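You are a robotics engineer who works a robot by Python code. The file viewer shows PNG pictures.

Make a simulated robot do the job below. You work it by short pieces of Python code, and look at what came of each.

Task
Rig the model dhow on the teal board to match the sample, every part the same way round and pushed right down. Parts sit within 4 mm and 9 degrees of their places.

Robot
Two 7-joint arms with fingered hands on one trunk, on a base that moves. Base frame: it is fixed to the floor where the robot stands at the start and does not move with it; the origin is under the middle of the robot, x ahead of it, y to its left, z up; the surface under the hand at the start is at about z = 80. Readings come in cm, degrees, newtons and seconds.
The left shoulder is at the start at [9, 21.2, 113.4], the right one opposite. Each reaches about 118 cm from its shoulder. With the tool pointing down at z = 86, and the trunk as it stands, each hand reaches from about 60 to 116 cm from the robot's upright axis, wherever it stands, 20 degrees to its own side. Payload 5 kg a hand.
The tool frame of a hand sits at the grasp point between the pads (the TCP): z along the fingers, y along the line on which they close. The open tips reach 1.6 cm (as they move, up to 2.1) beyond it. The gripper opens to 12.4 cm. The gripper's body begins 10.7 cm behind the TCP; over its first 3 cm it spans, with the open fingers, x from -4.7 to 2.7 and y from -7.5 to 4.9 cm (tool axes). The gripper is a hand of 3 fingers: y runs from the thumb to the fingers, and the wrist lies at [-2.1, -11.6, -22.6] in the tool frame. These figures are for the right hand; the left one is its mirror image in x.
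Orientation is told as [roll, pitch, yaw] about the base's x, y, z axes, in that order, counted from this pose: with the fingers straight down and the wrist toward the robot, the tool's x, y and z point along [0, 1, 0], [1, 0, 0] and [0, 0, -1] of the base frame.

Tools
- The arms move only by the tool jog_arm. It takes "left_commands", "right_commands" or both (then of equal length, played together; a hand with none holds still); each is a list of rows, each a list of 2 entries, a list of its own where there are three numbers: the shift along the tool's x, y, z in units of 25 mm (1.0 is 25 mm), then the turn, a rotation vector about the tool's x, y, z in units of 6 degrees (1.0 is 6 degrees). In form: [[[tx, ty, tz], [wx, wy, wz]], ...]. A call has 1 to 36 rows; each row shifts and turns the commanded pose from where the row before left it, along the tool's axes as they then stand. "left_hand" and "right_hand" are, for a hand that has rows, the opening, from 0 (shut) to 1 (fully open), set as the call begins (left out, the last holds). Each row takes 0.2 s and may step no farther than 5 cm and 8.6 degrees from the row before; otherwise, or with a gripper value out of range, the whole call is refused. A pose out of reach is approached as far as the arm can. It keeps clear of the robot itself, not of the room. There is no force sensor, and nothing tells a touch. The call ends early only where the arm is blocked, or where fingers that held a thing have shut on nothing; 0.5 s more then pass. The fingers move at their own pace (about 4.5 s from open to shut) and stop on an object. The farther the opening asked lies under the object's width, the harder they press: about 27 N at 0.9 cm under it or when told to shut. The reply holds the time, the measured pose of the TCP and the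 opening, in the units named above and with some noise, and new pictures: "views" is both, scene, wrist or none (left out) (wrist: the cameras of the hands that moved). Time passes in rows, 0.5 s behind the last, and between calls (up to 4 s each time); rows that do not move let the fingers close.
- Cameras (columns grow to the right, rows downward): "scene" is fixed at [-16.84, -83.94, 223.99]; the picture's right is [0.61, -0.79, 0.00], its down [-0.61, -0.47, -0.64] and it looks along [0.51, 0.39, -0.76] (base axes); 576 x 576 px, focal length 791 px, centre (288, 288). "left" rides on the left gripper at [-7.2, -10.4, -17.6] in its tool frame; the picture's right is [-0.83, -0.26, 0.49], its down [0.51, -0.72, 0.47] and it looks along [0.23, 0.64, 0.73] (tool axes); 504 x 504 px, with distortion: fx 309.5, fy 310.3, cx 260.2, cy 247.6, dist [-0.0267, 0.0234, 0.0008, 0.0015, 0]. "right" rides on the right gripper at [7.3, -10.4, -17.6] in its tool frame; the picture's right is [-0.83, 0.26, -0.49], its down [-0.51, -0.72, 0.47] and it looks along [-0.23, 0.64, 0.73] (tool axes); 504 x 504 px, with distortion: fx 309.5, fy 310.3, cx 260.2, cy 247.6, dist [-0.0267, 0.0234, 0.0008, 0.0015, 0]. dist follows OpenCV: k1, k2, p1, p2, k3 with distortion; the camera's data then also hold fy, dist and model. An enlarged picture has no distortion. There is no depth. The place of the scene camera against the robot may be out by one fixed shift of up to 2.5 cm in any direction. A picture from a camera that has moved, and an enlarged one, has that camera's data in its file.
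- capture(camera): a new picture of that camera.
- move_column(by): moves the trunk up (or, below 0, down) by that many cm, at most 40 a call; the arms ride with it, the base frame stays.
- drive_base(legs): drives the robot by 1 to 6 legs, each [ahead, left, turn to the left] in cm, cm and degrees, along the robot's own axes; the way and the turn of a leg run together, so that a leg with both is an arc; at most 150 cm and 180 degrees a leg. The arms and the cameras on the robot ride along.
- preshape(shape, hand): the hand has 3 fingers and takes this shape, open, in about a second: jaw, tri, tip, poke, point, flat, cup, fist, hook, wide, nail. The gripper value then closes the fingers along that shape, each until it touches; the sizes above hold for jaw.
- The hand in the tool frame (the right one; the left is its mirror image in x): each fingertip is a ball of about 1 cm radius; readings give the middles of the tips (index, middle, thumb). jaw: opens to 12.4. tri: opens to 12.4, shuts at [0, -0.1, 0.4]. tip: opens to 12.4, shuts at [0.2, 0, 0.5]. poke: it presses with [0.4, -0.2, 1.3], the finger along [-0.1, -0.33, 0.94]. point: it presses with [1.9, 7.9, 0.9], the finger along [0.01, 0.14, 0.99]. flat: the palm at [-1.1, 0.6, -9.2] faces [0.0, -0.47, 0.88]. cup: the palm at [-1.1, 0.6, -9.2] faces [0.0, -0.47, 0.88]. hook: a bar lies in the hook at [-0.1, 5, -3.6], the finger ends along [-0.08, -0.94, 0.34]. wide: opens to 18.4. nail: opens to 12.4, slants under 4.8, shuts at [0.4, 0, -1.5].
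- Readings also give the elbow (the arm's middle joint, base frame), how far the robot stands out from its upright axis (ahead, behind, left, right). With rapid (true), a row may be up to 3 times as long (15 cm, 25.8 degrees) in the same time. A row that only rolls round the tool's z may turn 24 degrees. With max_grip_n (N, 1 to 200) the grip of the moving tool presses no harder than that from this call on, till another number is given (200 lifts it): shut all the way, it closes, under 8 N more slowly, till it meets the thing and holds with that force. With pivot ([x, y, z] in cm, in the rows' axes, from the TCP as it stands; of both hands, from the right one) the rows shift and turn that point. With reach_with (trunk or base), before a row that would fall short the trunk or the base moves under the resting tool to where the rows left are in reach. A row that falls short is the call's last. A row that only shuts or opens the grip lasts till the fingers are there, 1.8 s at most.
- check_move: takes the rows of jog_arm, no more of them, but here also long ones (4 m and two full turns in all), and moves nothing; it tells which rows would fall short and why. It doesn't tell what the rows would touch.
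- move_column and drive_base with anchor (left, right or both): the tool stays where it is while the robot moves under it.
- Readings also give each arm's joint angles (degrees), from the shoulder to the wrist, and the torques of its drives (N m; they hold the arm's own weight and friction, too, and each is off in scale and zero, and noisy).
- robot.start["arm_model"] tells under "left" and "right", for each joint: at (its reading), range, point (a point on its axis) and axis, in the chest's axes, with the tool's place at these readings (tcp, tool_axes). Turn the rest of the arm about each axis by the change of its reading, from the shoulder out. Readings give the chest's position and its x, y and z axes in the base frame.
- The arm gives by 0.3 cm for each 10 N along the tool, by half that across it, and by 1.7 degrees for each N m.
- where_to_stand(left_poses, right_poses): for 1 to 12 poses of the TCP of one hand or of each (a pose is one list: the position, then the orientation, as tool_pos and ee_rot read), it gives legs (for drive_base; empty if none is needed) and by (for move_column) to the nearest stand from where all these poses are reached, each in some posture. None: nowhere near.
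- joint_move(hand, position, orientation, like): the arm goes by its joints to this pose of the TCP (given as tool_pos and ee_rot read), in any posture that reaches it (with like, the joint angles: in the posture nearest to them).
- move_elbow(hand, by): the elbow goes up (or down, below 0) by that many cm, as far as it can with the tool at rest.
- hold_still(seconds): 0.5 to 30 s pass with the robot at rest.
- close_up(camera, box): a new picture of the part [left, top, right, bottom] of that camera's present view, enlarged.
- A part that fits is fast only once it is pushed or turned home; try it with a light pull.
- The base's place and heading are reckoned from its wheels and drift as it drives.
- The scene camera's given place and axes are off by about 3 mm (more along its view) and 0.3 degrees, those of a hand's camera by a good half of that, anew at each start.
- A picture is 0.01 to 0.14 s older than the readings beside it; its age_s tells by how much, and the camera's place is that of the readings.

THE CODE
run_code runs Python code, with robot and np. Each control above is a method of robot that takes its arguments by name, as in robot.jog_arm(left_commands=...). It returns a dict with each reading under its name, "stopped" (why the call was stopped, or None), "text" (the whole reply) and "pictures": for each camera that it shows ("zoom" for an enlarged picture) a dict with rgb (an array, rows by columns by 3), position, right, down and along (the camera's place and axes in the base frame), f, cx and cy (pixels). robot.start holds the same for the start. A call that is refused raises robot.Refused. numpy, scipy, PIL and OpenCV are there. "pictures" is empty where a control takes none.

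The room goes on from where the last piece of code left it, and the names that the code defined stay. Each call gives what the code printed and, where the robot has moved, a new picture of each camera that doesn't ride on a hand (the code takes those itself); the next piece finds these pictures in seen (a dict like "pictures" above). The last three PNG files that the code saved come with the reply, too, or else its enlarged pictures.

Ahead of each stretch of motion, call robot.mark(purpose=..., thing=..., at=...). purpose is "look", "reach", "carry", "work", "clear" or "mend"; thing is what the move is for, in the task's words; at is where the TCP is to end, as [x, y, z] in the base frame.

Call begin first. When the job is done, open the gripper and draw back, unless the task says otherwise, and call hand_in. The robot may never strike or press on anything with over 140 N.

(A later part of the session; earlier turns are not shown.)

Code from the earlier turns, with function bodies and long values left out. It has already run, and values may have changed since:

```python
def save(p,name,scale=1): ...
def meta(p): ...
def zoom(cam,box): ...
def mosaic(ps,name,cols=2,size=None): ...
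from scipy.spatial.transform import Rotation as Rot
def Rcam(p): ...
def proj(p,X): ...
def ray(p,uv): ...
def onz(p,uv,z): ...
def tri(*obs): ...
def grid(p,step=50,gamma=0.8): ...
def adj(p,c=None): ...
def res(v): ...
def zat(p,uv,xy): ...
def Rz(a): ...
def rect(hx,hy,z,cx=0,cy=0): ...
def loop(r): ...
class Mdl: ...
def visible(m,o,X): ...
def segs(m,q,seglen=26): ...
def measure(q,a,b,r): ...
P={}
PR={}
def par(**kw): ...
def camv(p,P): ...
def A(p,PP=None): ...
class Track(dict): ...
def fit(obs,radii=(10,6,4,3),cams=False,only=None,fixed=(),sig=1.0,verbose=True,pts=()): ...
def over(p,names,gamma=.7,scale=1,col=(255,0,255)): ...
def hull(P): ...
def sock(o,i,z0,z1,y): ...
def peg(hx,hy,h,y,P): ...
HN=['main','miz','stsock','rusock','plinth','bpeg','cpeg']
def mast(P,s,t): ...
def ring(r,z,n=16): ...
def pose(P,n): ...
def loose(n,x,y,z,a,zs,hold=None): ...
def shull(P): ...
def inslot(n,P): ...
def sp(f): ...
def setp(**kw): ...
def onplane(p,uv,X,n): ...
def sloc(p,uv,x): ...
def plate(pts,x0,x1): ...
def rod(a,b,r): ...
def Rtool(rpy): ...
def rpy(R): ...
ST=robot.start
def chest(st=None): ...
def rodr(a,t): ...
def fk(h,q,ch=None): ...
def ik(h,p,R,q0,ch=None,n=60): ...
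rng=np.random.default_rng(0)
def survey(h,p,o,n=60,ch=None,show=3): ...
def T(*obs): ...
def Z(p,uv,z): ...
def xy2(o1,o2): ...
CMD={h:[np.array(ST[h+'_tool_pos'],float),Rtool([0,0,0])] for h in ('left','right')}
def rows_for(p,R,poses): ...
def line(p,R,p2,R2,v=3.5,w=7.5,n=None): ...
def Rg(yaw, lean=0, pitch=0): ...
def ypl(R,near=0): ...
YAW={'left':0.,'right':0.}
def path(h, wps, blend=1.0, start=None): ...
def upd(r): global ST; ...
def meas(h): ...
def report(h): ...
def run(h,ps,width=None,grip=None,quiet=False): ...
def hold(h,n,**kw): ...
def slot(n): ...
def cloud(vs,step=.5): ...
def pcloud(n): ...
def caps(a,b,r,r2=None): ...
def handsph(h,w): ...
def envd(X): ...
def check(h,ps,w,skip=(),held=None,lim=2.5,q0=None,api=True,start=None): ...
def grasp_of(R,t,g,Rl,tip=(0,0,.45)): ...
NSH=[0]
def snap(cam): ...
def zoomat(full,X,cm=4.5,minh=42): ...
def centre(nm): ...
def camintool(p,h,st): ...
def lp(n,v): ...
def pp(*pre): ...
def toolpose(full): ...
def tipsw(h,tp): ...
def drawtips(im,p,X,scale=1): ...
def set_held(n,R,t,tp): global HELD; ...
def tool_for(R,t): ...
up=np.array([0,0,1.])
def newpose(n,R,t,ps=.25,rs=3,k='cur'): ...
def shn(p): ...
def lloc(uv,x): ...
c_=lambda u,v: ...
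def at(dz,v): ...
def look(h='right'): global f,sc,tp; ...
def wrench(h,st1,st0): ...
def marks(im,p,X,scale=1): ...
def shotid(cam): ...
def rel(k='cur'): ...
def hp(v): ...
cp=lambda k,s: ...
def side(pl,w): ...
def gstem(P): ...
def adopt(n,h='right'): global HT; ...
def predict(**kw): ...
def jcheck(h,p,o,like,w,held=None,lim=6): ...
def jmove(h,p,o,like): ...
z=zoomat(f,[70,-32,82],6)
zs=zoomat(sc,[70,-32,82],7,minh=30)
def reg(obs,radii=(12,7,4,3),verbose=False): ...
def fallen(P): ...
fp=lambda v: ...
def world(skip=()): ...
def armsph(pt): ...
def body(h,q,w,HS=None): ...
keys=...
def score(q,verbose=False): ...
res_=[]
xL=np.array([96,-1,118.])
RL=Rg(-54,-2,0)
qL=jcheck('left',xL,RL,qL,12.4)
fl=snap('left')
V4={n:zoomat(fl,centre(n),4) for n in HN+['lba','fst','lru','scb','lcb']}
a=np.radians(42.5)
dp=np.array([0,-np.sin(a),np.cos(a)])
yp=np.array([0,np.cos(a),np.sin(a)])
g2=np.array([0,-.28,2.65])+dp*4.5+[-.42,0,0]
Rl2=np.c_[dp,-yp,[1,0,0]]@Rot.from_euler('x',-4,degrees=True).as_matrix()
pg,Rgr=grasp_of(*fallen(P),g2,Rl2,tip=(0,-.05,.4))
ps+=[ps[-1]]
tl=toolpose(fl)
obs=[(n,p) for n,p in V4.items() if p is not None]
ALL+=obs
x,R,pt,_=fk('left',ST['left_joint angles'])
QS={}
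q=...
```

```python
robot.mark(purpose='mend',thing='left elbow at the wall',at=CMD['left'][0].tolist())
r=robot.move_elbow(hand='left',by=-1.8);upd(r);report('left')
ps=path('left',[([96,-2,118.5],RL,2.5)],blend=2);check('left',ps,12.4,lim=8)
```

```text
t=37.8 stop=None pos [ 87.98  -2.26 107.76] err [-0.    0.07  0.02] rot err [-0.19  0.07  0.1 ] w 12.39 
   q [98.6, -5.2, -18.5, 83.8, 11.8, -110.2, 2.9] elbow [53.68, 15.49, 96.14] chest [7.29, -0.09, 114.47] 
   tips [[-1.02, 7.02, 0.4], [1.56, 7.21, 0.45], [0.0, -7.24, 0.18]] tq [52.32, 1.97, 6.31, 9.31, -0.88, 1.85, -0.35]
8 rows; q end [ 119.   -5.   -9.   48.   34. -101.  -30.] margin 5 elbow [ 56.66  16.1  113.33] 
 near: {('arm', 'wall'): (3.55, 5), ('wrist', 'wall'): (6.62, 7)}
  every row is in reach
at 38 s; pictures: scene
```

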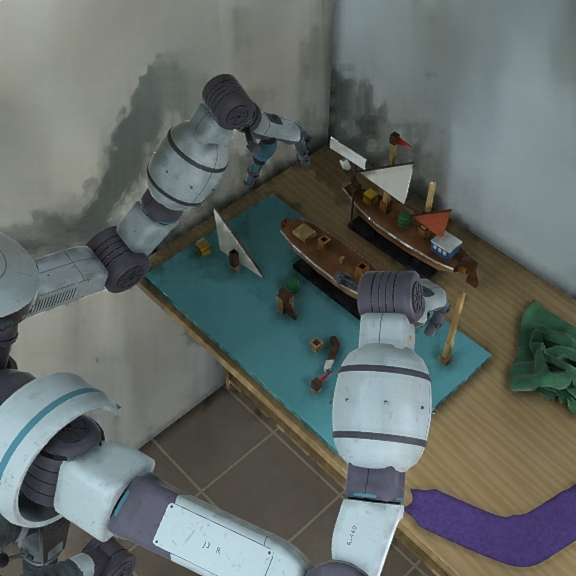

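```python
robot.mark(purpose='clear',thing='model dhow',at=[96,-2,118.5])
run('left',ps[:4])
if ST['left_elbow'][1]<16.8 and not ST['stopped']: run('left',ps[4:])
B=body('left',ST['left_joint angles'],12);print('wall',(envd(B[:,:3])[0]-B[:,3]).min())
fl=snap('left');tl=toolpose(fl);V4={n:zoomat(fl,centre(n),4) for n in HN+['lba','fst','lru','scb','lcb']}
mosaic([over(fl,[],scale=1.5,gamma=.6)],'a.png')
print([n for n,p in V4.items() if p is not None])
mosaic([over(p,[n],gamma=.6) for n,p in V4.items() if p is not None],'b.png',cols=4,size=380)
```

```text
STOPPED clock: 39.1
left_tool_pos: [91.16, -2.72, 111.96]
left_ee_rot: [5.1, 1.2, -34.3]
left_width: 12.4
left_shape: jaw
left_fingertips: [[-1.02, 7.02, 0.4], [1.56, 7.21, 0.45], [0.0, -7.24, 0.18]]
left_joint angles: [107.2, 0.2, -23.0, 73.4, 30.8, -103.7, -3.2]
left_joint torques: [52.8, 6.44, 8.04, 7.68, -0.67, 1.84, -0.38]
left_elbow: [55.92, 19.67, 103.26]
right_tool_pos: [64.86, -51.1, 110.02]
right_ee_rot: [0.2, 0.0, -8.1]
right_width: 4.98
right_shape: jaw
right_fingertips: [[0.85, 3.4, 0.42], [-1.6, 3.45, 0.53], [-0.02, -3.47, 0.29]]
right_joint angles: [97.6, 83.0, -36.8, 112.9, 76.3, -85.9, 34.1]
right_joint torques: [13.04, 12.21, 9.61, -1.24, -0.68, 2.01, -0.12]
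right_elbow: [17.36, -68.16, 112.49]
left joints allow a turn about the tool's z of: [80.0, -130.0]
trunk travel left (down, up): [-32.5, 23.8]
robot x, y, heading: [-0.12, 0.22, -0.4]
stands out: [100.5, 29.0, 28.4, 76.7]
chest position: [7.32, -0.07, 114.56]
chest axes: [[0.8315, -0.0005, -0.5556], [0.001, 1.0, 0.0007], [0.5556, -0.0011, 0.8315]]
stopped in row 4 (left hand): the arm was blocked; the commanded pose is now the measured one
t=39.1 stop=stopped in row 4 (left hand): the arm was blocked; the commanded pose is now the measured one pos [ 91.16  -2.72 111.96] err [-0.83 -0.56 -1.16] rot err [1.06 0.1  2.84] w 12.4 
   q [107.2, 0.2, -23.0, 73.4, 30.8, -103.7, -3.2] elbow [55.92, 19.67, 103.26] chest [7.32, -0.07, 114.56] 
   tips [[-1.02, 7.02, 0.4], [1.56, 7.21, 0.45], [0.0, -7.24, 0.18]] tq [52.8, 6.44, 8.04, 7.68, -0.67, 1.84, -0.38]
wall 0.04057603698966439
['main', 'miz', 'rusock', 'plinth', 'bpeg', 'lba', 'scb']
at 39 s; pictures: scene, a.png, b.png
```

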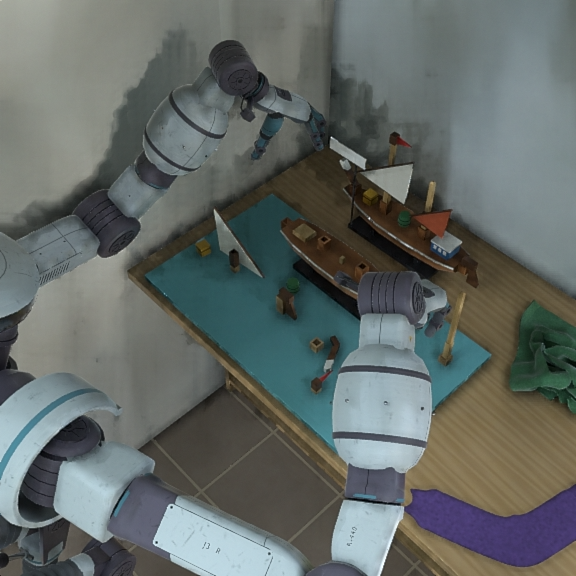

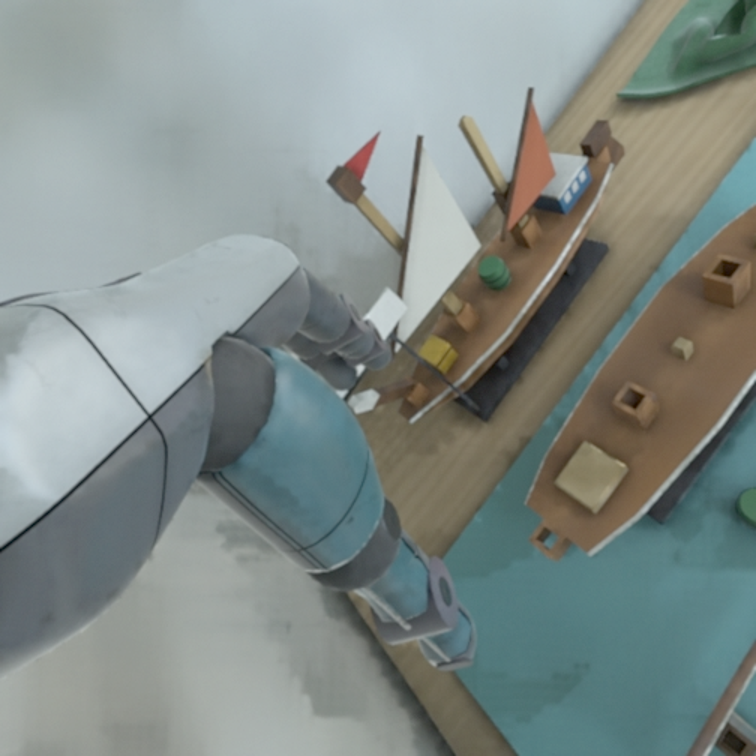

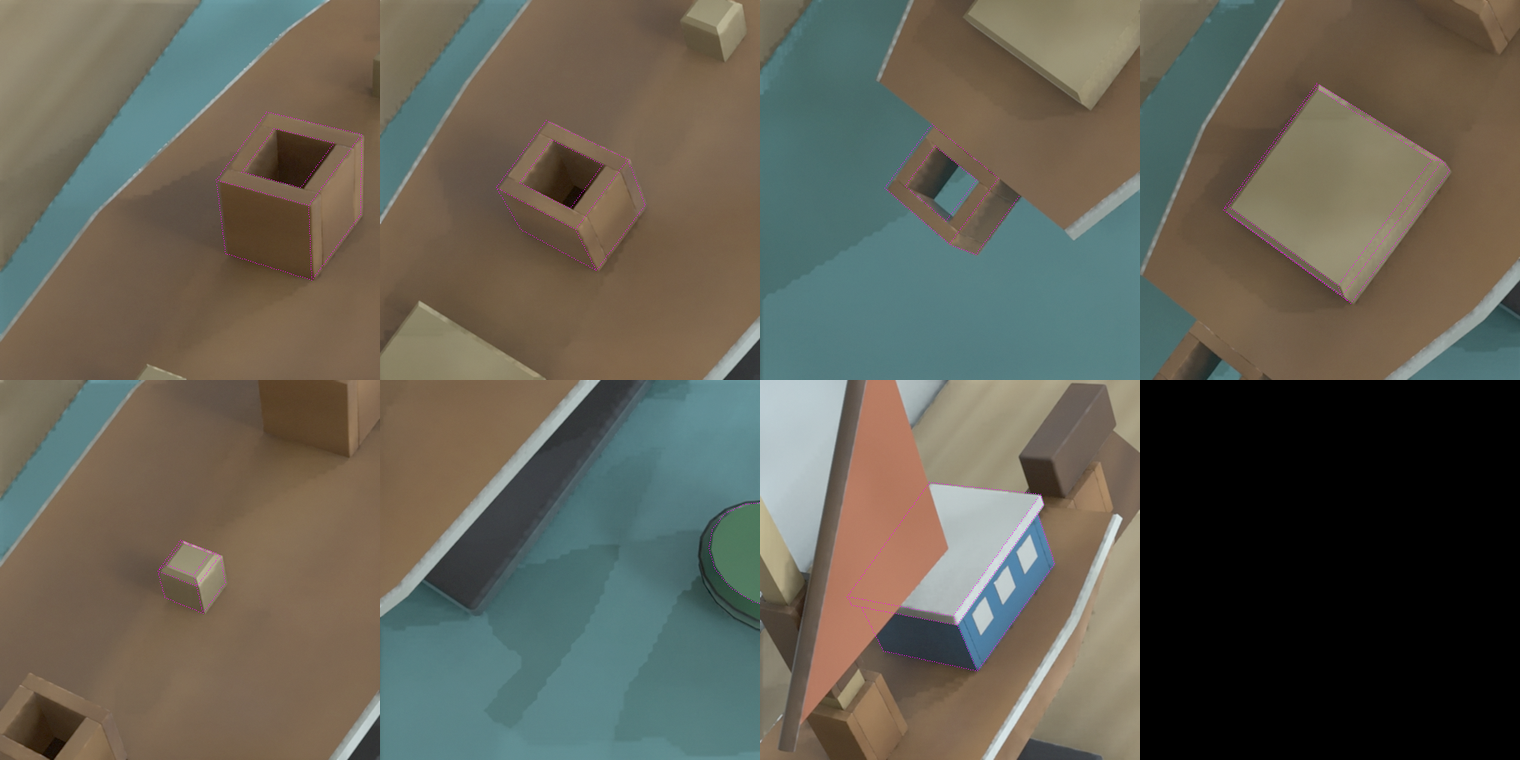

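```python
obs=[(n,p) for n,p in V4.items() if p is not None and n!='lba'];reg(obs);ALL+=obs
CMD['left']=[(tl[0]+meas('left')[0])/2,meas('left')[1]];YAW['left']=ypl(CMD['left'][1])[0]
robot.mark(purpose='mend',thing='left elbow at the wall',at=CMD['left'][0].tolist())
r=robot.move_elbow(hand='left',by=-6);upd(r);report('left')
B=body('left',ST['left_joint angles'],12);print('wall',(envd(B[:,:3])[0]-B[:,3]).min())
p0,R0_=CMD['left']
def score2(q):
    x,R,_,_=fk('left',q);n=max(np.linalg.norm(x-p0)/4.9,np.degrees(Rot.from_matrix(R@R0_.T).magnitude())/8.4)
    return score(q)-4*max(0,n-2)
best=(score2(qL),qL)
for i in range(2000):
    q2=best[1]+rng.normal(size=7)*rng.choice([.5,1.5,4]);s_=score2(q2)
    if s_>best[0]: best=(s_,q2)
print(best);score(best[1],True)
```

```text
shot [-0.13 -0.02  0.07 -0.02 -0.13 -0.  ]
t=40.0 stop=None pos [ 91.29  -2.8  111.9 ] err [ 0.17 -0.09 -0.06] rot err [-0.5  -0.02  0.01] w 12.4 
   q [104.8, -7.2, -12.0, 73.4, 18.3, -107.1, -10.9] elbow [54.73, 14.44, 101.47] chest [7.35, -0.07, 114.53] 
   tips [[-1.02, 7.02, 0.4], [1.56, 7.21, 0.45], [0.0, -7.24, 0.18]] tq [53.36, 5.1, 3.94, 9.15, -0.48, 1.71, -0.36]
wall 5.626537594172405
(np.float64(-2.0539370706632774), array([ 119.68,   -6.19,   -5.49,   45.07,   25.2 , -105.02,  -26.7 ]))
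tcp [ 96.15   0.91 116.05] [-47.     0.85   6.63] cam [ 85.38   2.27 134.93] elbow [ 56.69  15.53 113.6 ] wall 3.619767113143789 clr 3.997467433499263 mg 9.97764438249439 
 [[488.5  474.91 463.75 446.46 429.82 483.18 428.65 411.14]
 [114.95 149.94 167.9  215.13 247.19  24.01 185.46 296.05]]
at 40 s; pictures: scene
```

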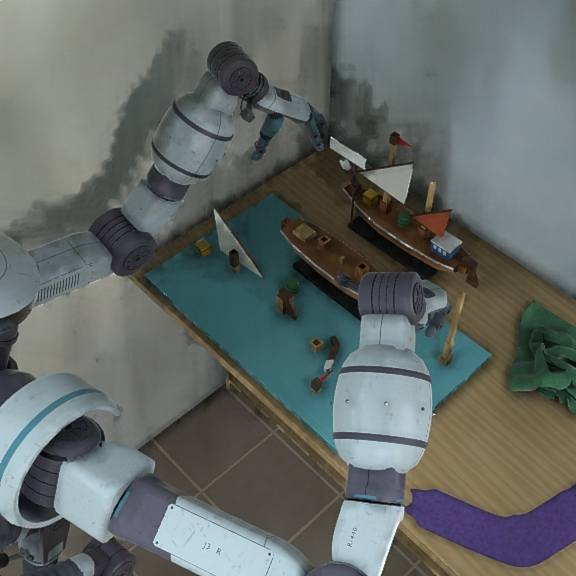

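```python
Rc0,tc0=chest()
def chest_at(x,y,a): return Rz(a)@Rc0,Rz(a)@tc0+[x,y,0]
ch=chest_at(2.4,-24,9)
tests=[('crate',[76.3,12,83.5],(74,20)),('rud place',[91,-2,91],(-9,0)),('rud pick',[73.7,-16,88],(171,0)),('red pick',[70.3,-41.8,86.5],(171,-35)),('W pick',[76.4,1.8,86.5],(-6,-40)),('miz pick',[57.1,-47.6,98],(-9,0)),('miz pick90',[57.1,-47.6,98],(81,0)),('cabin',[63.1,-43,84],(-24,0)),('flag',[60.4,-34,85],(-99,0)),('flag2',[60.4,-34,85],(81,0)),('flag place',[86.9,-27.2,114],(171,0)),('stem',[67.8,-32.3,83],(108,0)),('main',[86.9,-27.2,119],(-9,0))]
for nm,p,o in tests: print(nm,end=' ');survey('right',p,np.round(rpy(Rg(*o))),n=24,ch=ch,show=1)
```

```text
crate right [76.3, 12, 83.5] [-20.  -0.  74.] 7
    margin 33 [111.  10. -84.  89.  50. -62.  12.] elbow [ 61. -41. 103.]
rud place right [91, -2, 91] [ 0.  0. -9.] 11
    margin 35 [ 131.   12. -102.   77.   62.  -78.   88.] elbow [ 62. -43. 119.]
rud pick right [73.7, -16, 88] [  0.   0. 171.] 11
    margin 20 [ 128.   24. -100.   78.  -50.   95.   70.] elbow [ 62. -53. 116.]
red pick right [70.3, -41.8, 86.5] [ 35.   0. 171.] 8
    margin 5 [ 137.   34. -123.   87.  126. -110. -104.] elbow [ 59. -61. 121.]
W pick right [76.4, 1.8, 86.5] [40.  0. -6.] 13
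    margin 34 [ 85.  23. -59. 110.  23. -75.  98.] elbow [ 53. -53.  87.]
miz pick right [57.1, -47.6, 98] [ 0.  0. -9.] 0
miz pick90 right [57.1, -47.6, 98] [ 0.  0. 81.] 17
    margin 15 [ 34. 119.  -7. 129. -36.  42. 121.] elbow [ 25. -85. 136.]
cabin right [63.1, -43, 84] [  0.   0. -24.] 18
    margin 3 [110.  69. -87. 141.  44. -97. 103.] elbow [ 41. -83. 109.]
flag right [60.4, -34, 85] [  0.   0. -99.] 6
    margin 2 [ 133.   39. -109.  123.   96. -112. -170.] elbow [ 57. -65. 119.]
flag2 right [60.4, -34, 85] [ 0.  0. 81.] 15
    margin 15 [ 93.  70. -63. 129.  92. -59. -19.] elbow [ 39. -84. 105.]
flag place right [86.9, -27.2, 114] [  0.   0. 171.] 0
stem right [67.8, -32.3, 83] [  0.   0. 108.] 14
    margin 35 [105.  59. -76. 109. 110. -68. -56.] elbow [ 47. -78. 105.]
main right [86.9, -27.2, 119] [ 0.  0. -9.] 12
    margin 18 [142.  38. -82.  93.  70. -97.  68.] elbow [ 56. -64. 127.]
at 40 s; pictures: none, as the robot has not moved
```

```python
ch=chest_at(-2,-20,0)
for nm,p,o in tests: print(nm,end=' ');survey('right',p,np.round(rpy(Rg(*o))),n=24,ch=ch,show=1)
ST_=ST;ST={**ST,'chest position':ch[1].tolist()}
p0=CMD['left'][0]+[-2,-20,0]
ps=path('left',[([96,-1,117],(-52,0,3),4.5)],blend=.5,start=(p0,CMD['left'][1]));q=np.array(ST['left_joint angles'])
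for p,R in ps:
    q=ik('left',p,R,q);pt=fk('left',q)[2];ax=(pt[5]-pt[1])/np.linalg.norm(pt[5]-pt[1]);rad=np.linalg.norm(np.cross(pt[3]-pt[1],ax));B=body('left',q,12)
    print(np.round(q),pt[3],'radius %.1f'%rad,'elbow-wall %.1f'%(envd(pt[3:4])[0][0]-6.8),'min %.1f'%(envd(B[:,:3])[0]-B[:,3]).min())
RB=np.vstack([body('right',ik('right',np.array(p,float),Rg(*o),[110,35,-70,95,60,-70,40] if o[0]<100 else [131,32,-106,77,-52,103,54]),5)[::2] for p,o in keys])
score(q,True)
ST=ST_
```

```text
crate right [76.3, 12, 83.5] [-20.  -0.  74.] 17
    margin 15 [ 88.  -8. -51.  80.  32. -77. -20.] elbow [ 46. -32.  87.]
rud place right [91, -2, 91] [ 0.  0. -9.] 10
    margin 25 [ 123.    2.  -88.   63. -127.   79. -107.] elbow [ 55. -39. 113.]
rud pick right [73.7, -16, 88] [  0.   0. 171.] 8
    margin 13 [ 127.   11. -101.   62.  -50.  102.   60.] elbow [ 55. -47. 116.]
red pick right [70.3, -41.8, 86.5] [ 35.   0. 171.] 11
    margin 6 [ 140.   17. -134.   72.  130. -109. -119.] elbow [ 52. -53. 124.]
W pick right [76.4, 1.8, 86.5] [40.  0. -6.] 9
    margin 28 [ 75.   5. -43. 101.  20. -76.  73.] elbow [ 41. -43.  79.]
miz pick right [57.1, -47.6, 98] [ 0.  0. -9.] 14
    margin 6 [104.  71. -56. 138.  61. -93.  70.] elbow [ 25. -85. 109.]
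miz pick90 right [57.1, -47.6, 98] [ 0.  0. 81.] 17
    margin 27 [102.  72. -55. 117. -67.  76. 142.] elbow [ 24. -86. 109.]
cabin right [63.1, -43, 84] [  0.   0. -24.] 15
    margin 14 [  92.   57.  -64.  130.   39. -100.   86.] elbow [ 32. -80. 100.]
flag right [60.4, -34, 85] [  0.   0. -99.] 5
    margin 3 [ 132.   32. -107.  113.  -89.  112.   -1.] elbow [ 49. -64. 119.]
flag2 right [60.4, -34, 85] [ 0.  0. 81.] 14
    margin 25 [ 71.  41. -28. 117.  82. -90. -29.] elbow [ 32. -72.  86.]
flag place right [86.9, -27.2, 114] [  0.   0. 171.] 0
stem right [67.8, -32.3, 83] [  0.   0. 108.] 12
    margin 35 [ 130.   45. -108.   96.  129.  -60.  -73.] elbow [ 43. -73. 116.]
main right [86.9, -27.2, 119] [ 0.  0. -9.] 7
    margin 22 [138.  27. -77.  80.  67. -93.  59.] elbow [ 50. -60. 125.]
[ 106.   -5.  -10.   72.   21. -108.  -15.] [ 53.46  -3.96 102.41] radius 23.9 elbow-wall 23.9 min 23.9
[ 108.   -3.   -8.   68.   24. -108.  -20.] [ 54.01  -1.72 104.08] radius 22.7 elbow-wall 21.6 min 21.5
[ 111.   -0.   -6.   63.   27. -108.  -25.] [ 54.46   0.49 106.16] radius 21.0 elbow-wall 19.3 min 18.0
[ 114.    2.   -5.   57.   30. -108.  -30.] [ 54.76   2.64 108.75] radius 18.7 elbow-wall 17.2 min 14.2
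[ 118.    5.   -4.   49.   32. -107.  -37.] [ 54.86   4.72 112.05] radius 15.7 elbow-wall 15.1 min 9.6
[ 122.    6.   -3.   41.   33. -106.  -42.] [ 54.72   6.14 115.2 ] radius 12.8 elbow-wall 13.7 min 6.1
tcp [ 96.  -1. 117.] [-52.  -0.   3.] cam [ 84.45   2.06 135.21] elbow [ 54.72   6.14 115.2 ] wall 7.815889764988844 clr 2.454872103430798 mg 9.22768108332997 
 [[468.16 459.25 450.01 438.7  425.37 447.56 414.44 412.17]
 [135.65 168.95 186.75 233.03 265.62  57.57 206.75 315.78]]
at 40 s; pictures: none, as the robot has not moved
```

```python
robot.mark(purpose='clear',thing='left arm from the wall and the hull',at=[96,-1,117.5])
r=robot.drive_base(legs=[[-2,-20,0]]);upd(r);print(r['stopped'],r['robot x, y, heading'],r['clock'])
for h in CMD:
    t_=toolpose(snap(h));CMD[h]=[(t_[0]+meas(h)[0])/2,meas(h)[1]];YAW[h]=ypl(CMD[h][1])[0];report(h)
ps=path('left',[([96,-1,117.5],(-53,0,2),4)],blend=1);check('left',ps,12.4,lim=8)
```

```text
None [-1.83, -19.88, -0.2] 42.8
t=42.8 stop=None pos [ 89.12 -22.39 111.81] err [0.   0.06 0.01] rot err [0. 0. 0.] w 12.4 
   q [104.8, -7.1, -12.2, 73.5, 18.1, -107.1, -11.0] elbow [52.68, -5.57, 101.17] chest [5.17, -19.69, 114.56] 
   tips [[-1.02, 7.02, 0.4], [1.56, 7.21, 0.45], [0.0, -7.24, 0.18]] tq [53.54, 3.43, 3.54, 8.87, -0.55, 1.74, -0.41]
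t=42.8 stop=None pos [ 62.65 -70.75 109.95] err [-0.02  0.04  0.09] rot err [0. 0. 0.] w 4.98 
   q [97.6, 83.0, -36.8, 112.9, 76.3, -86.0, 34.2] elbow [15.03, -88.1, 112.69] chest [5.17, -19.69, 114.56] 
   tips [[0.85, 3.4, 0.42], [-1.6, 3.45, 0.53], [-0.02, -3.47, 0.29]] tq [14.02, 11.91, 10.06, -1.42, -0.65, 2.15, -0.06]
7 rows; q end [ 122.    6.   -3.   40.   34. -105.  -42.] margin 8 elbow [ 54.55   6.4  115.69] 
 near: {('wrist', 'wall'): (5.74, 6), ('palm', 'wall'): (7.94, 6), ('arm', 'wall'): (7.43, 6)}
  every row is in reach
at 43 s; pictures: scene
```

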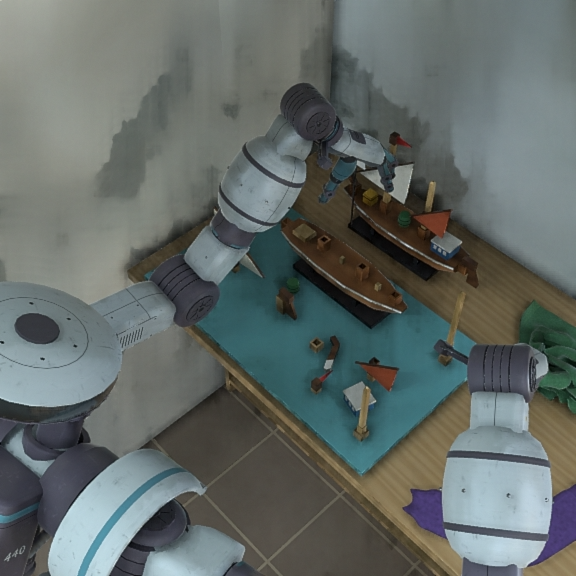

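```python
par(ox=(0,1),oy=(0,1),oa=(0,1));C0=np.array([80,-25,0.]);EPSH=NSH[0]
def isold(p): return p['cam']=='scene' or 'shot' not in p or not p['shot'][2:].isdigit() or int(p['shot'][2:])<=EPSH-2
def camv(p,P):
    c=np.array([P[f"{p['cam']}{i}"] for i in range(6)])
    if 'shot' in p: c=c+np.array([P[f"{p['shot']}_{i}"] for i in range(6)])
    if isold(p): P['ox'],P['oy'],P['oa']
    return c
def A(p,PP=None):
    PP=P if PP is None else PP;q=adj(p,camv(p,PP))
    if isold(p):
        R=Rz(PP['oa']);q['position']=R@(q['position']-C0)+C0+[PP['ox'],PP['oy'],0]
        for k in ('right','down','along'): q[k]=R@q[k]
    return q
fl=snap('left');f=snap('right');sc=snap('scene');print(fl['shot'],f['shot'],EPSH,isold(f),isold(V4['miz']))
V5={n:zoomat(fl,centre(n),4) for n in ['main','cpeg','stsock','sru','lM']};V6={n:zoomat(f,centre(n),[4,12][n in('lM','lm')]) for n in ['main','cpeg','stsock','lR','lM','lm','lcb','sru']}
S2={n:zoomat(sc,centre(n),9) for n in ['lR','lm','lcb']}
print([n for n,p in V5.items() if p is not None],[n for n,p in V6.items() if p is not None])
mosaic([over(p,[n],gamma=.6) for n,p in list(V5.items())+list(V6.items()) if p is not None],'a.png',cols=4,size=380)
mosaic([over(fl,[]),over(f,[]),over(S2['lcb'],['lcb','lR','lm'])],'b.png',cols=3,size=504)
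```

```text
sh16 sh17 17 False True
['main', 'cpeg', 'stsock', 'sru'] ['lM', 'sru']
at 43 s; pictures: a.png, b.png
```

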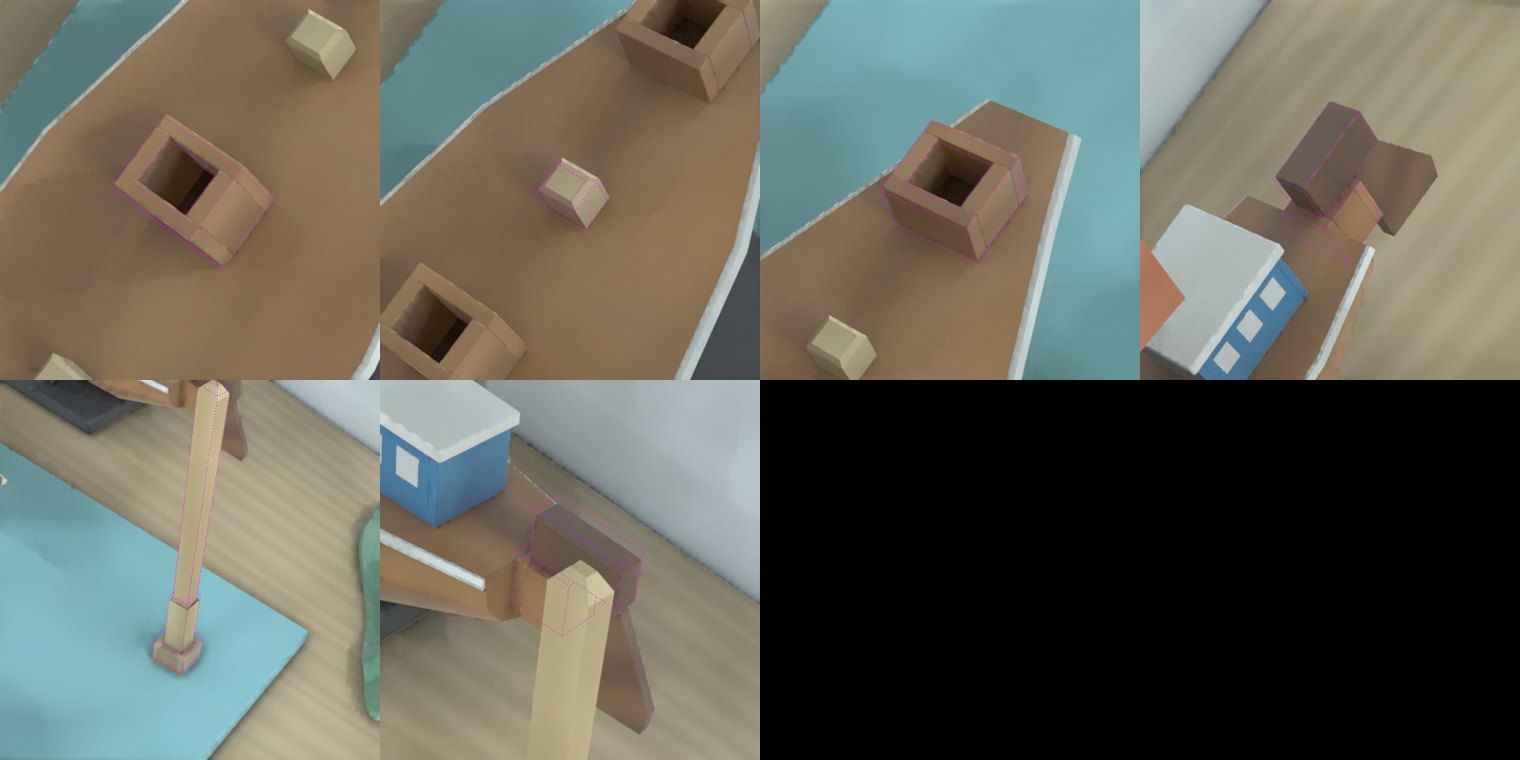

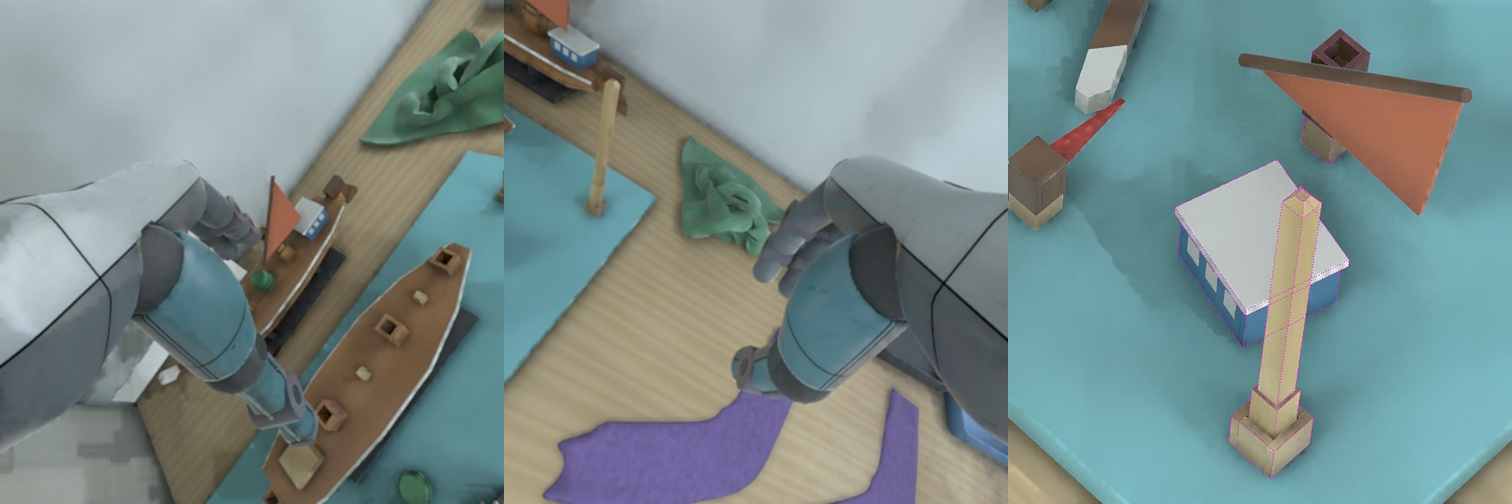

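```python
obs=[(n,p) for n,p in V5.items() if p is not None]+[(n,zoomat(fl,centre(n),4)) for n in ['bpeg','miz','lba']];reg(obs);ALL+=obs
reg([('lM',V6['lM'])]);ALL+=[('lM',V6['lM'])]+list(S2.items())
zb1=zoomat(fl,centre('lba')+up,2,minh=22);zb2=zoomat(fl,centre('sba')+up*.5,2,minh=16)
zb3=zoomat(sc,centre('lba'),2.6,minh=8);zb4=zoomat(sc,centre('sba'),2.6,minh=8)
def enh(p,lo=1,hi=99):
    g=p['rgb'].astype(float);a,b=np.percentile(g,[lo,hi]);q=dict(p);q['rgb']=(np.clip((g-a)/(b-a),0,1)*255).astype(np.uint8);return q
mosaic([grid(enh(p)) for p in (zb1,zb2,zb3,zb4)],'a.png')
robot.mark(purpose='clear',thing='left hand from over the hull',at=[96,-1,117.5])
run('left',ps)
B=body('left',ST['left_joint angles'],12);print('wall',(envd(B[:,:3])[0]-B[:,3]).min())
fl=snap('left');tl=toolpose(fl);V4={n:zoomat(fl,centre(n),4) for n in HN+['lba','fst','lru','scb','lcb']}
print([n for n,p in V4.items() if p is not None])
mosaic([over(fl,[],gamma=.6)]+[over(p,[n],gamma=.6) for n,p in V4.items() if p is not None],'b.png',cols=4,size=380)
```

```text
shot [-0.08  0.03 -0.04  0.05  0.01 -0.02]
shot [ 0.02 -0.14 -0.03 -0.11 -0.02 -0.05]
t=44.7 stop=None pos [ 95.9   -1.06 117.29] err [-0.1  -0.06 -0.21] rot err [-0.26  0.18  0.01] w 12.4 
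   q [124.0, 14.1, -26.5, 40.5, 58.3, -99.1, -36.1] elbow [53.77, 11.41, 116.73] chest [5.15, -19.66, 114.56] 
   tips [[-1.02, 7.02, 0.4], [1.56, 7.21, 0.45], [0.0, -7.24, 0.18]] tq [56.52, 6.29, 6.17, 10.2, -0.04, 1.55, -0.13]
wall 5.6434720767834
['main', 'miz', 'stsock', 'rusock', 'plinth', 'bpeg', 'cpeg', 'lba', 'scb']
at 45 s; pictures: scene, a.png, b.png
```

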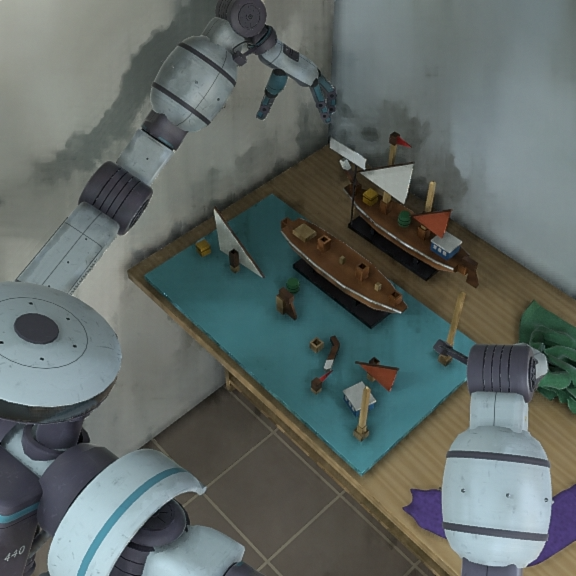

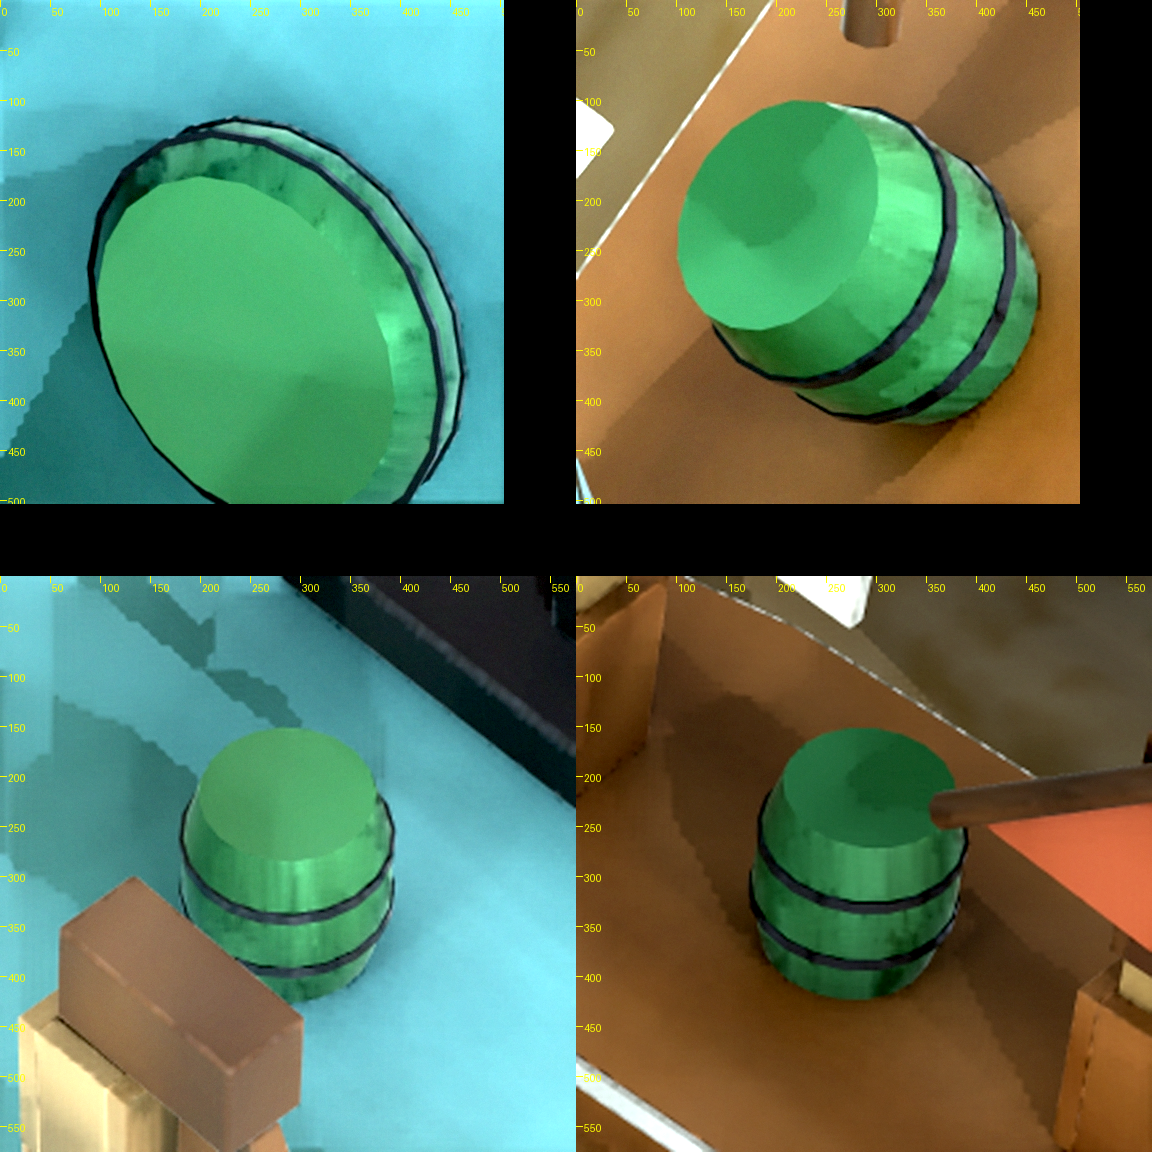

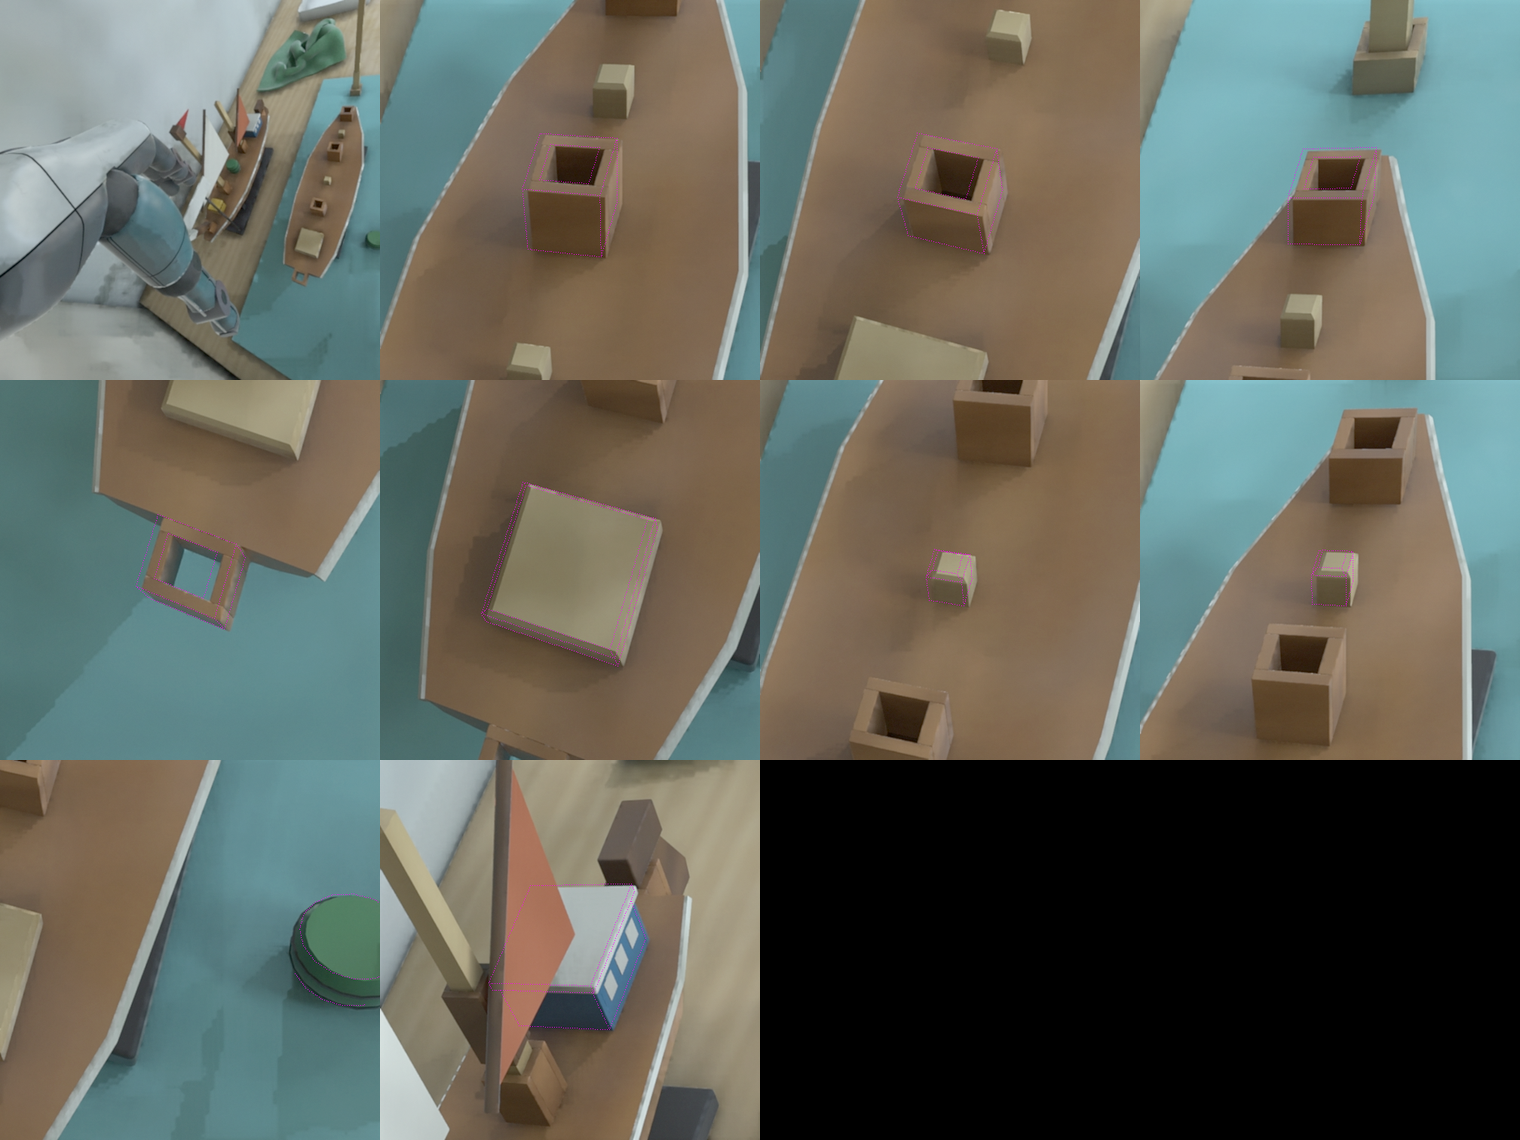

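```python
import time
obs=[(n,p) for n,p in V4.items() if p is not None];reg(obs);ALL+=obs
setp(lM_hh=2.0,lm_hh=2.0);PR['lM_hh']=(2,.02);PR['lm_hh']=(2,.02)
ALL+=[('fst',z),('fst',zs)]
ALL=[o for o in ALL if o[1] is not None]
t0=time.time();fit(ALL,radii=(5,3),cams=True,verbose=False);print(time.time()-t0)
pp('o','h','deck','zb','right','left','y_','f','sK','lm_','lM_','lR_','lcb','lba','lru','lW','lcr','m_','M_','Rr','W_')
g2=np.array([0,-.28,2.65])+dp*4.7+[-.42,0,0]
pg,Rgr=grasp_of(*fallen(P),g2,Rl2,tip=(0,-.05,.4));print(pg,ypl(Rgr))
ps=path('right',[(pg+[-1,-9,23],(85,0,-3),3.5),(pg+[0,-1,12],Rgr,3),(pg+up*4,Rgr,2.2)],blend=3);ps+=[ps[-1]]
q=check('right',ps+path('right',[(pg,Rgr,1)],start=ps[-1]),2.3,lim=3)
HELD=('st',Rgr.T@fallen(P)[0],Rgr.T@(fallen(P)[1]-pg));Rs_,ts_=slot('st');ph,Rh=tool_for(Rs_,ts_+up*3.8);print(ph,ypl(Rh))
YAW['right']=108
ps2=path('right',[(pg+up*9,None,2),(ph+[-7,0,6],Rh,3),(ph+up*2,Rh,2),at(0,1)],blend=2,start=(pg,Rgr));YAW['right']=-8
check('right',ps2,1.3,skip=['st'],held=HELD,q0=q,api=False,lim=4)
```

```text
shot [-0.16  0.01  0.02 -0.06 -0.    0.04]
5.653632640838623
left0=-0.19 left1=0.12 left2=-0.29 left3=-0.09 left4=-0.21 left5=0.10 right0=-0.04 right1=0.08 right2=0.11 right3=-0.18 right4=0.14 right5=-0.18 hx=86.80 hy=-27.22 ha=-9.38 deck=89.78 zb=81.58 y_miz=12.00 y_pl=18.50 y_bar=6.00 y_cr=-5.00 y_st=-10.00 y_ru=24.60 M_s=7.02 M_t=23.51 m_s=4.01 m_t=17.51 W_h=4.49 Rr_h=4.47 fh=2.33 fw=0.83 lM_x=83.73 lM_y=-52.06 lM_z=-0.01 lM_a=-9.64 lM_r=-0.03 lM_p=-0.03 lM_ho=1.11 lM_hh=1.98 lM_hx=0.00 lM_hy=-0.00 lm_x=57.07 lm_y=-47.65 lm_z=-0.01 lm_a=-9.45 lm_r=-0.02 lm_p=-0.01 lm_ho=1.12 lm_hh=2.01 lm_hx=0.00 lm_hy=0.00 lW_x=76.41 lW_y=1.88 lW_z=2.00 lW_a=-6.10 lW_r=-0.27 lW_p=-0.16 lW_ho=0.77 lW_hh=2.00 lW_hx=-0.02 lW_hy=-0.04 lR_x=70.21 lR_y=-41.77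 lR_z=2.01 lR_a=170.96 lR_r=0.27 lR_p=-0.09 lR_ho=0.78 lR_hh=2.00 lR_hx=0.01 lR_hy=0.03 lru_x=73.66 lru_y=-14.92 lru_z=5.17 lru_a=170.46 lru_r=0.15 lru_p=0.07 lru_ho=1.13 lru_hh=5.10 lru_hx=0.02 lru_hy=0.01 lcr_x=76.37 lcr_y=11.95 lcr_z=-0.02 lcr_a=-15.95 lcr_r=-0.07 lcr_p=0.14 lcb_x=63.03 lcb_y=-43.05 lcb_z=0.01 lcb_a=-24.44 lcb_r=-0.08 lcb_p=-0.42 lba_x=79.75 lba_y=-13.16 lba_z=0.01 lba_a=-2.24 lba_r=-0.26 lba_p=-0.01 fl_z=21.54 fc=0.18 fcw=0.17 sKy=-1.17 sKz=2.62 fx=73.62 fy=-28.85 fa=-120.41 ox=-0.08 oy=-0.07 oa=-0.08
[ 67.54 -32.35  83.04] [107.09  -0.    -4.  ]
30 rows; q end [ 88.  40. -49.  95. 101. -88. -61.] margin 21 elbow [ 39.16 -69.89  93.24] 
 near: {('arm', 'm'): (-0.78, 29), ('middle', 'holders'): (-0.02, 29), ('thumb', 'fl'): (1.89, 27), ('thumb', 'R'): (1.08, 29), ('thumb', 'st'): (0.4, 29), ('index', 'st'): (0.5, 29), ('middle', 'st'): (0.49, 29), ('index', 'holders'): (1.84, 29), ('index', 'board'): (0.11, 29), ('middle', 'board'): (0.11, 29), ('thumb', 'board'): (-0.09, 29)}
  every row is in reach
[ 83.79 -40.38  99.68] [-104.8   -86.34   42.37]
40 rows; q end [ 148.   24. -135.  108.   48.  -89. -102.] margin 0 elbow [ 48.61 -57.83 129.61] 
 near: {('index', 'fl'): (2.8, 1), ('index', 'holders'): (2.11, 0), ('index', 'board'): (0.6, 0), ('middle', 'holders'): (0.52, 0), ('middle', 'board'): (0.6, 0), ('thumb', 'R'): (1.65, 0), ('thumb', 'fl'): (1.81, 0), ('thumb', 'board'): (0.47, 0), ('cam', 'm'): (3.24, 0), ('arm', 'm'): (-0.65, 0), ('held', 'fl'): (1.43, 1), ('held', 'holders'): (1.98, 0), ('held', 'board'): (0.51, 0), ('held', 'stsock'): (0.01, 39), ('held', 'hull'): (0.03, 39), ('middle', 'stsock'): (1.9, 39), ('held', 'cpeg'): (3.85, 38), ('middle', 'hull'): (2.54, 39), ('palm', 'R'): (3.37, 39), ('thumb', 'stsock'): (3.95, 39)}
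at 45 s; pictures: scene
```

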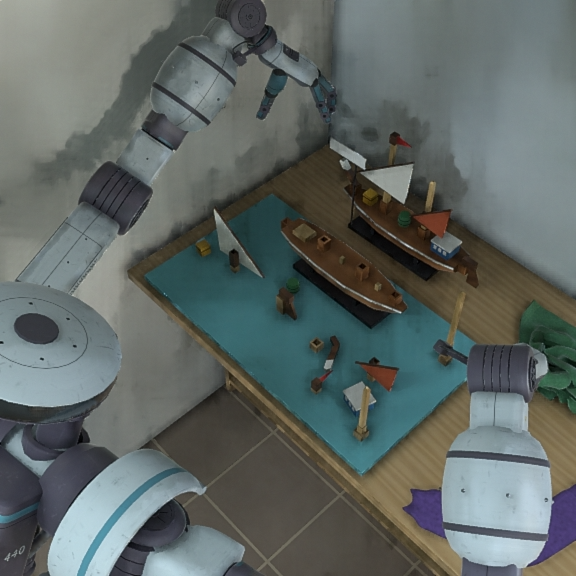

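```python
Rp,tp_=pose(P,'lm');Rp=Rz(P['lm_a'])
pg,Rgr=grasp_of(Rp,tp_,[0,0,15.6],Rg(0),tip=(.2,0,.45))
robot.mark(purpose='reach',thing='short mast',at=pg.tolist())
r=robot.preshape(shape='tip',hand='right');upd(r);report('right')
ps=path('right',[(pg+[0,-1,9],Rgr,2.2),(pg+up*5,Rgr,1.3)],blend=3);ps+=[ps[-1]]
check('right',ps+path('right',[(pg,Rgr,1)],start=ps[-1]),4,lim=3)
```

```text
t=45.6 stop=None pos [ 62.65 -70.7  109.98] err [-0.02  0.09  0.12] rot err [0. 0. 0.] w 11.77 
   q [97.6, 83.0, -36.8, 112.9, 76.3, -85.9, 34.2] elbow [15.03, -88.1, 112.69] chest [5.16, -19.64, 114.56] 
   tips [[0.15, 7.02, 0.24], [-1.3, -0.49, -5.33], [0.06, -7.07, 0.34]] tq [12.95, 12.42, 9.64, -1.29, -0.55, 1.95, -0.04]
24 rows; q end [ 94.  69. -45. 138.  59. -96.  67.] margin 6 elbow [ 24.78 -84.63 105.83] 
 near: {('index', 'm'): (1.5, 21), ('thumb', 'm'): (1.49, 23), ('middle', 'm'): (1.87, 21)}
  every row is in reach
at 46 s; pictures: scene
```

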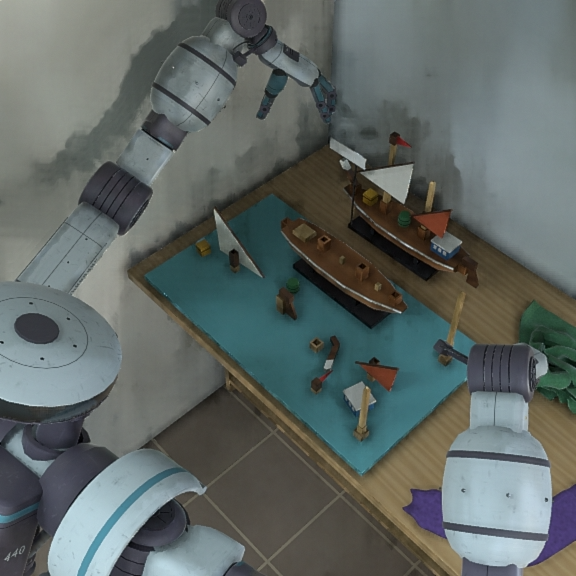

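```python
_handsph=handsph;SHAPE={'force':None}
def handsph(h,w):
    D=_handsph(h,w)
    if h=='right' and (SHAPE['force'] or ST[h+'_shape'])=='tip':
        D['middle']=np.array(caps([-1.3,-.5,-5.3],[-1.4,1.5,-3.3],1.1)+caps([-1.4,1.5,-3.3],[-1.5,4,-3],1.3)+caps([-1.5,4,-3],[-1.6,3.2,-8],1.3))
        D['index']=np.array(caps([.25,w/2+1,.5],[.5,w/3+3.6,-3.5],1,1.2)+caps([.5,w/3+3.6,-3.5],[1.2,3.2,-8],1.2,1.5))
    return D
run('right',ps,width=2.8)
look()
z=zoomat(f,tp_+up*15,3.5);z2=zoomat(f,tp_+up*3,4.5)
V7={n:zoomat(f,centre(n),4.5) for n in ['lR','lcb','lfl','fst','stsock']}
mosaic([over(f,[]),over(z,['lm']),over(z2,['lm'])]+[over(p,[n]) for n,p in V7.items() if p is not None],'a.png',cols=4,size=380)
```

```text
t=51.5 stop=None pos [ 57.24 -47.87 102.61] err [ 0.2  -0.03 -0.01] rot err [ 0.08 -0.11  0.25] w 2.93 
   q [98.6, 66.9, -42.4, 136.5, 64.4, -101.1, 65.7] elbow [26.98, -84.05, 106.88] chest [5.16, -19.66, 114.55] 
   tips [[0.2, 2.3, 0.5], [-1.3, -0.33, -5.59], [-0.16, -2.54, 0.34]] tq [16.29, 7.69, 8.34, -1.58, -1.0, 1.28, 0.06]
tool - cmd [ 0.08 -0.    0.12] [ 0.06 -0.22  0.16]
at 51 s; pictures: scene, a.png
```

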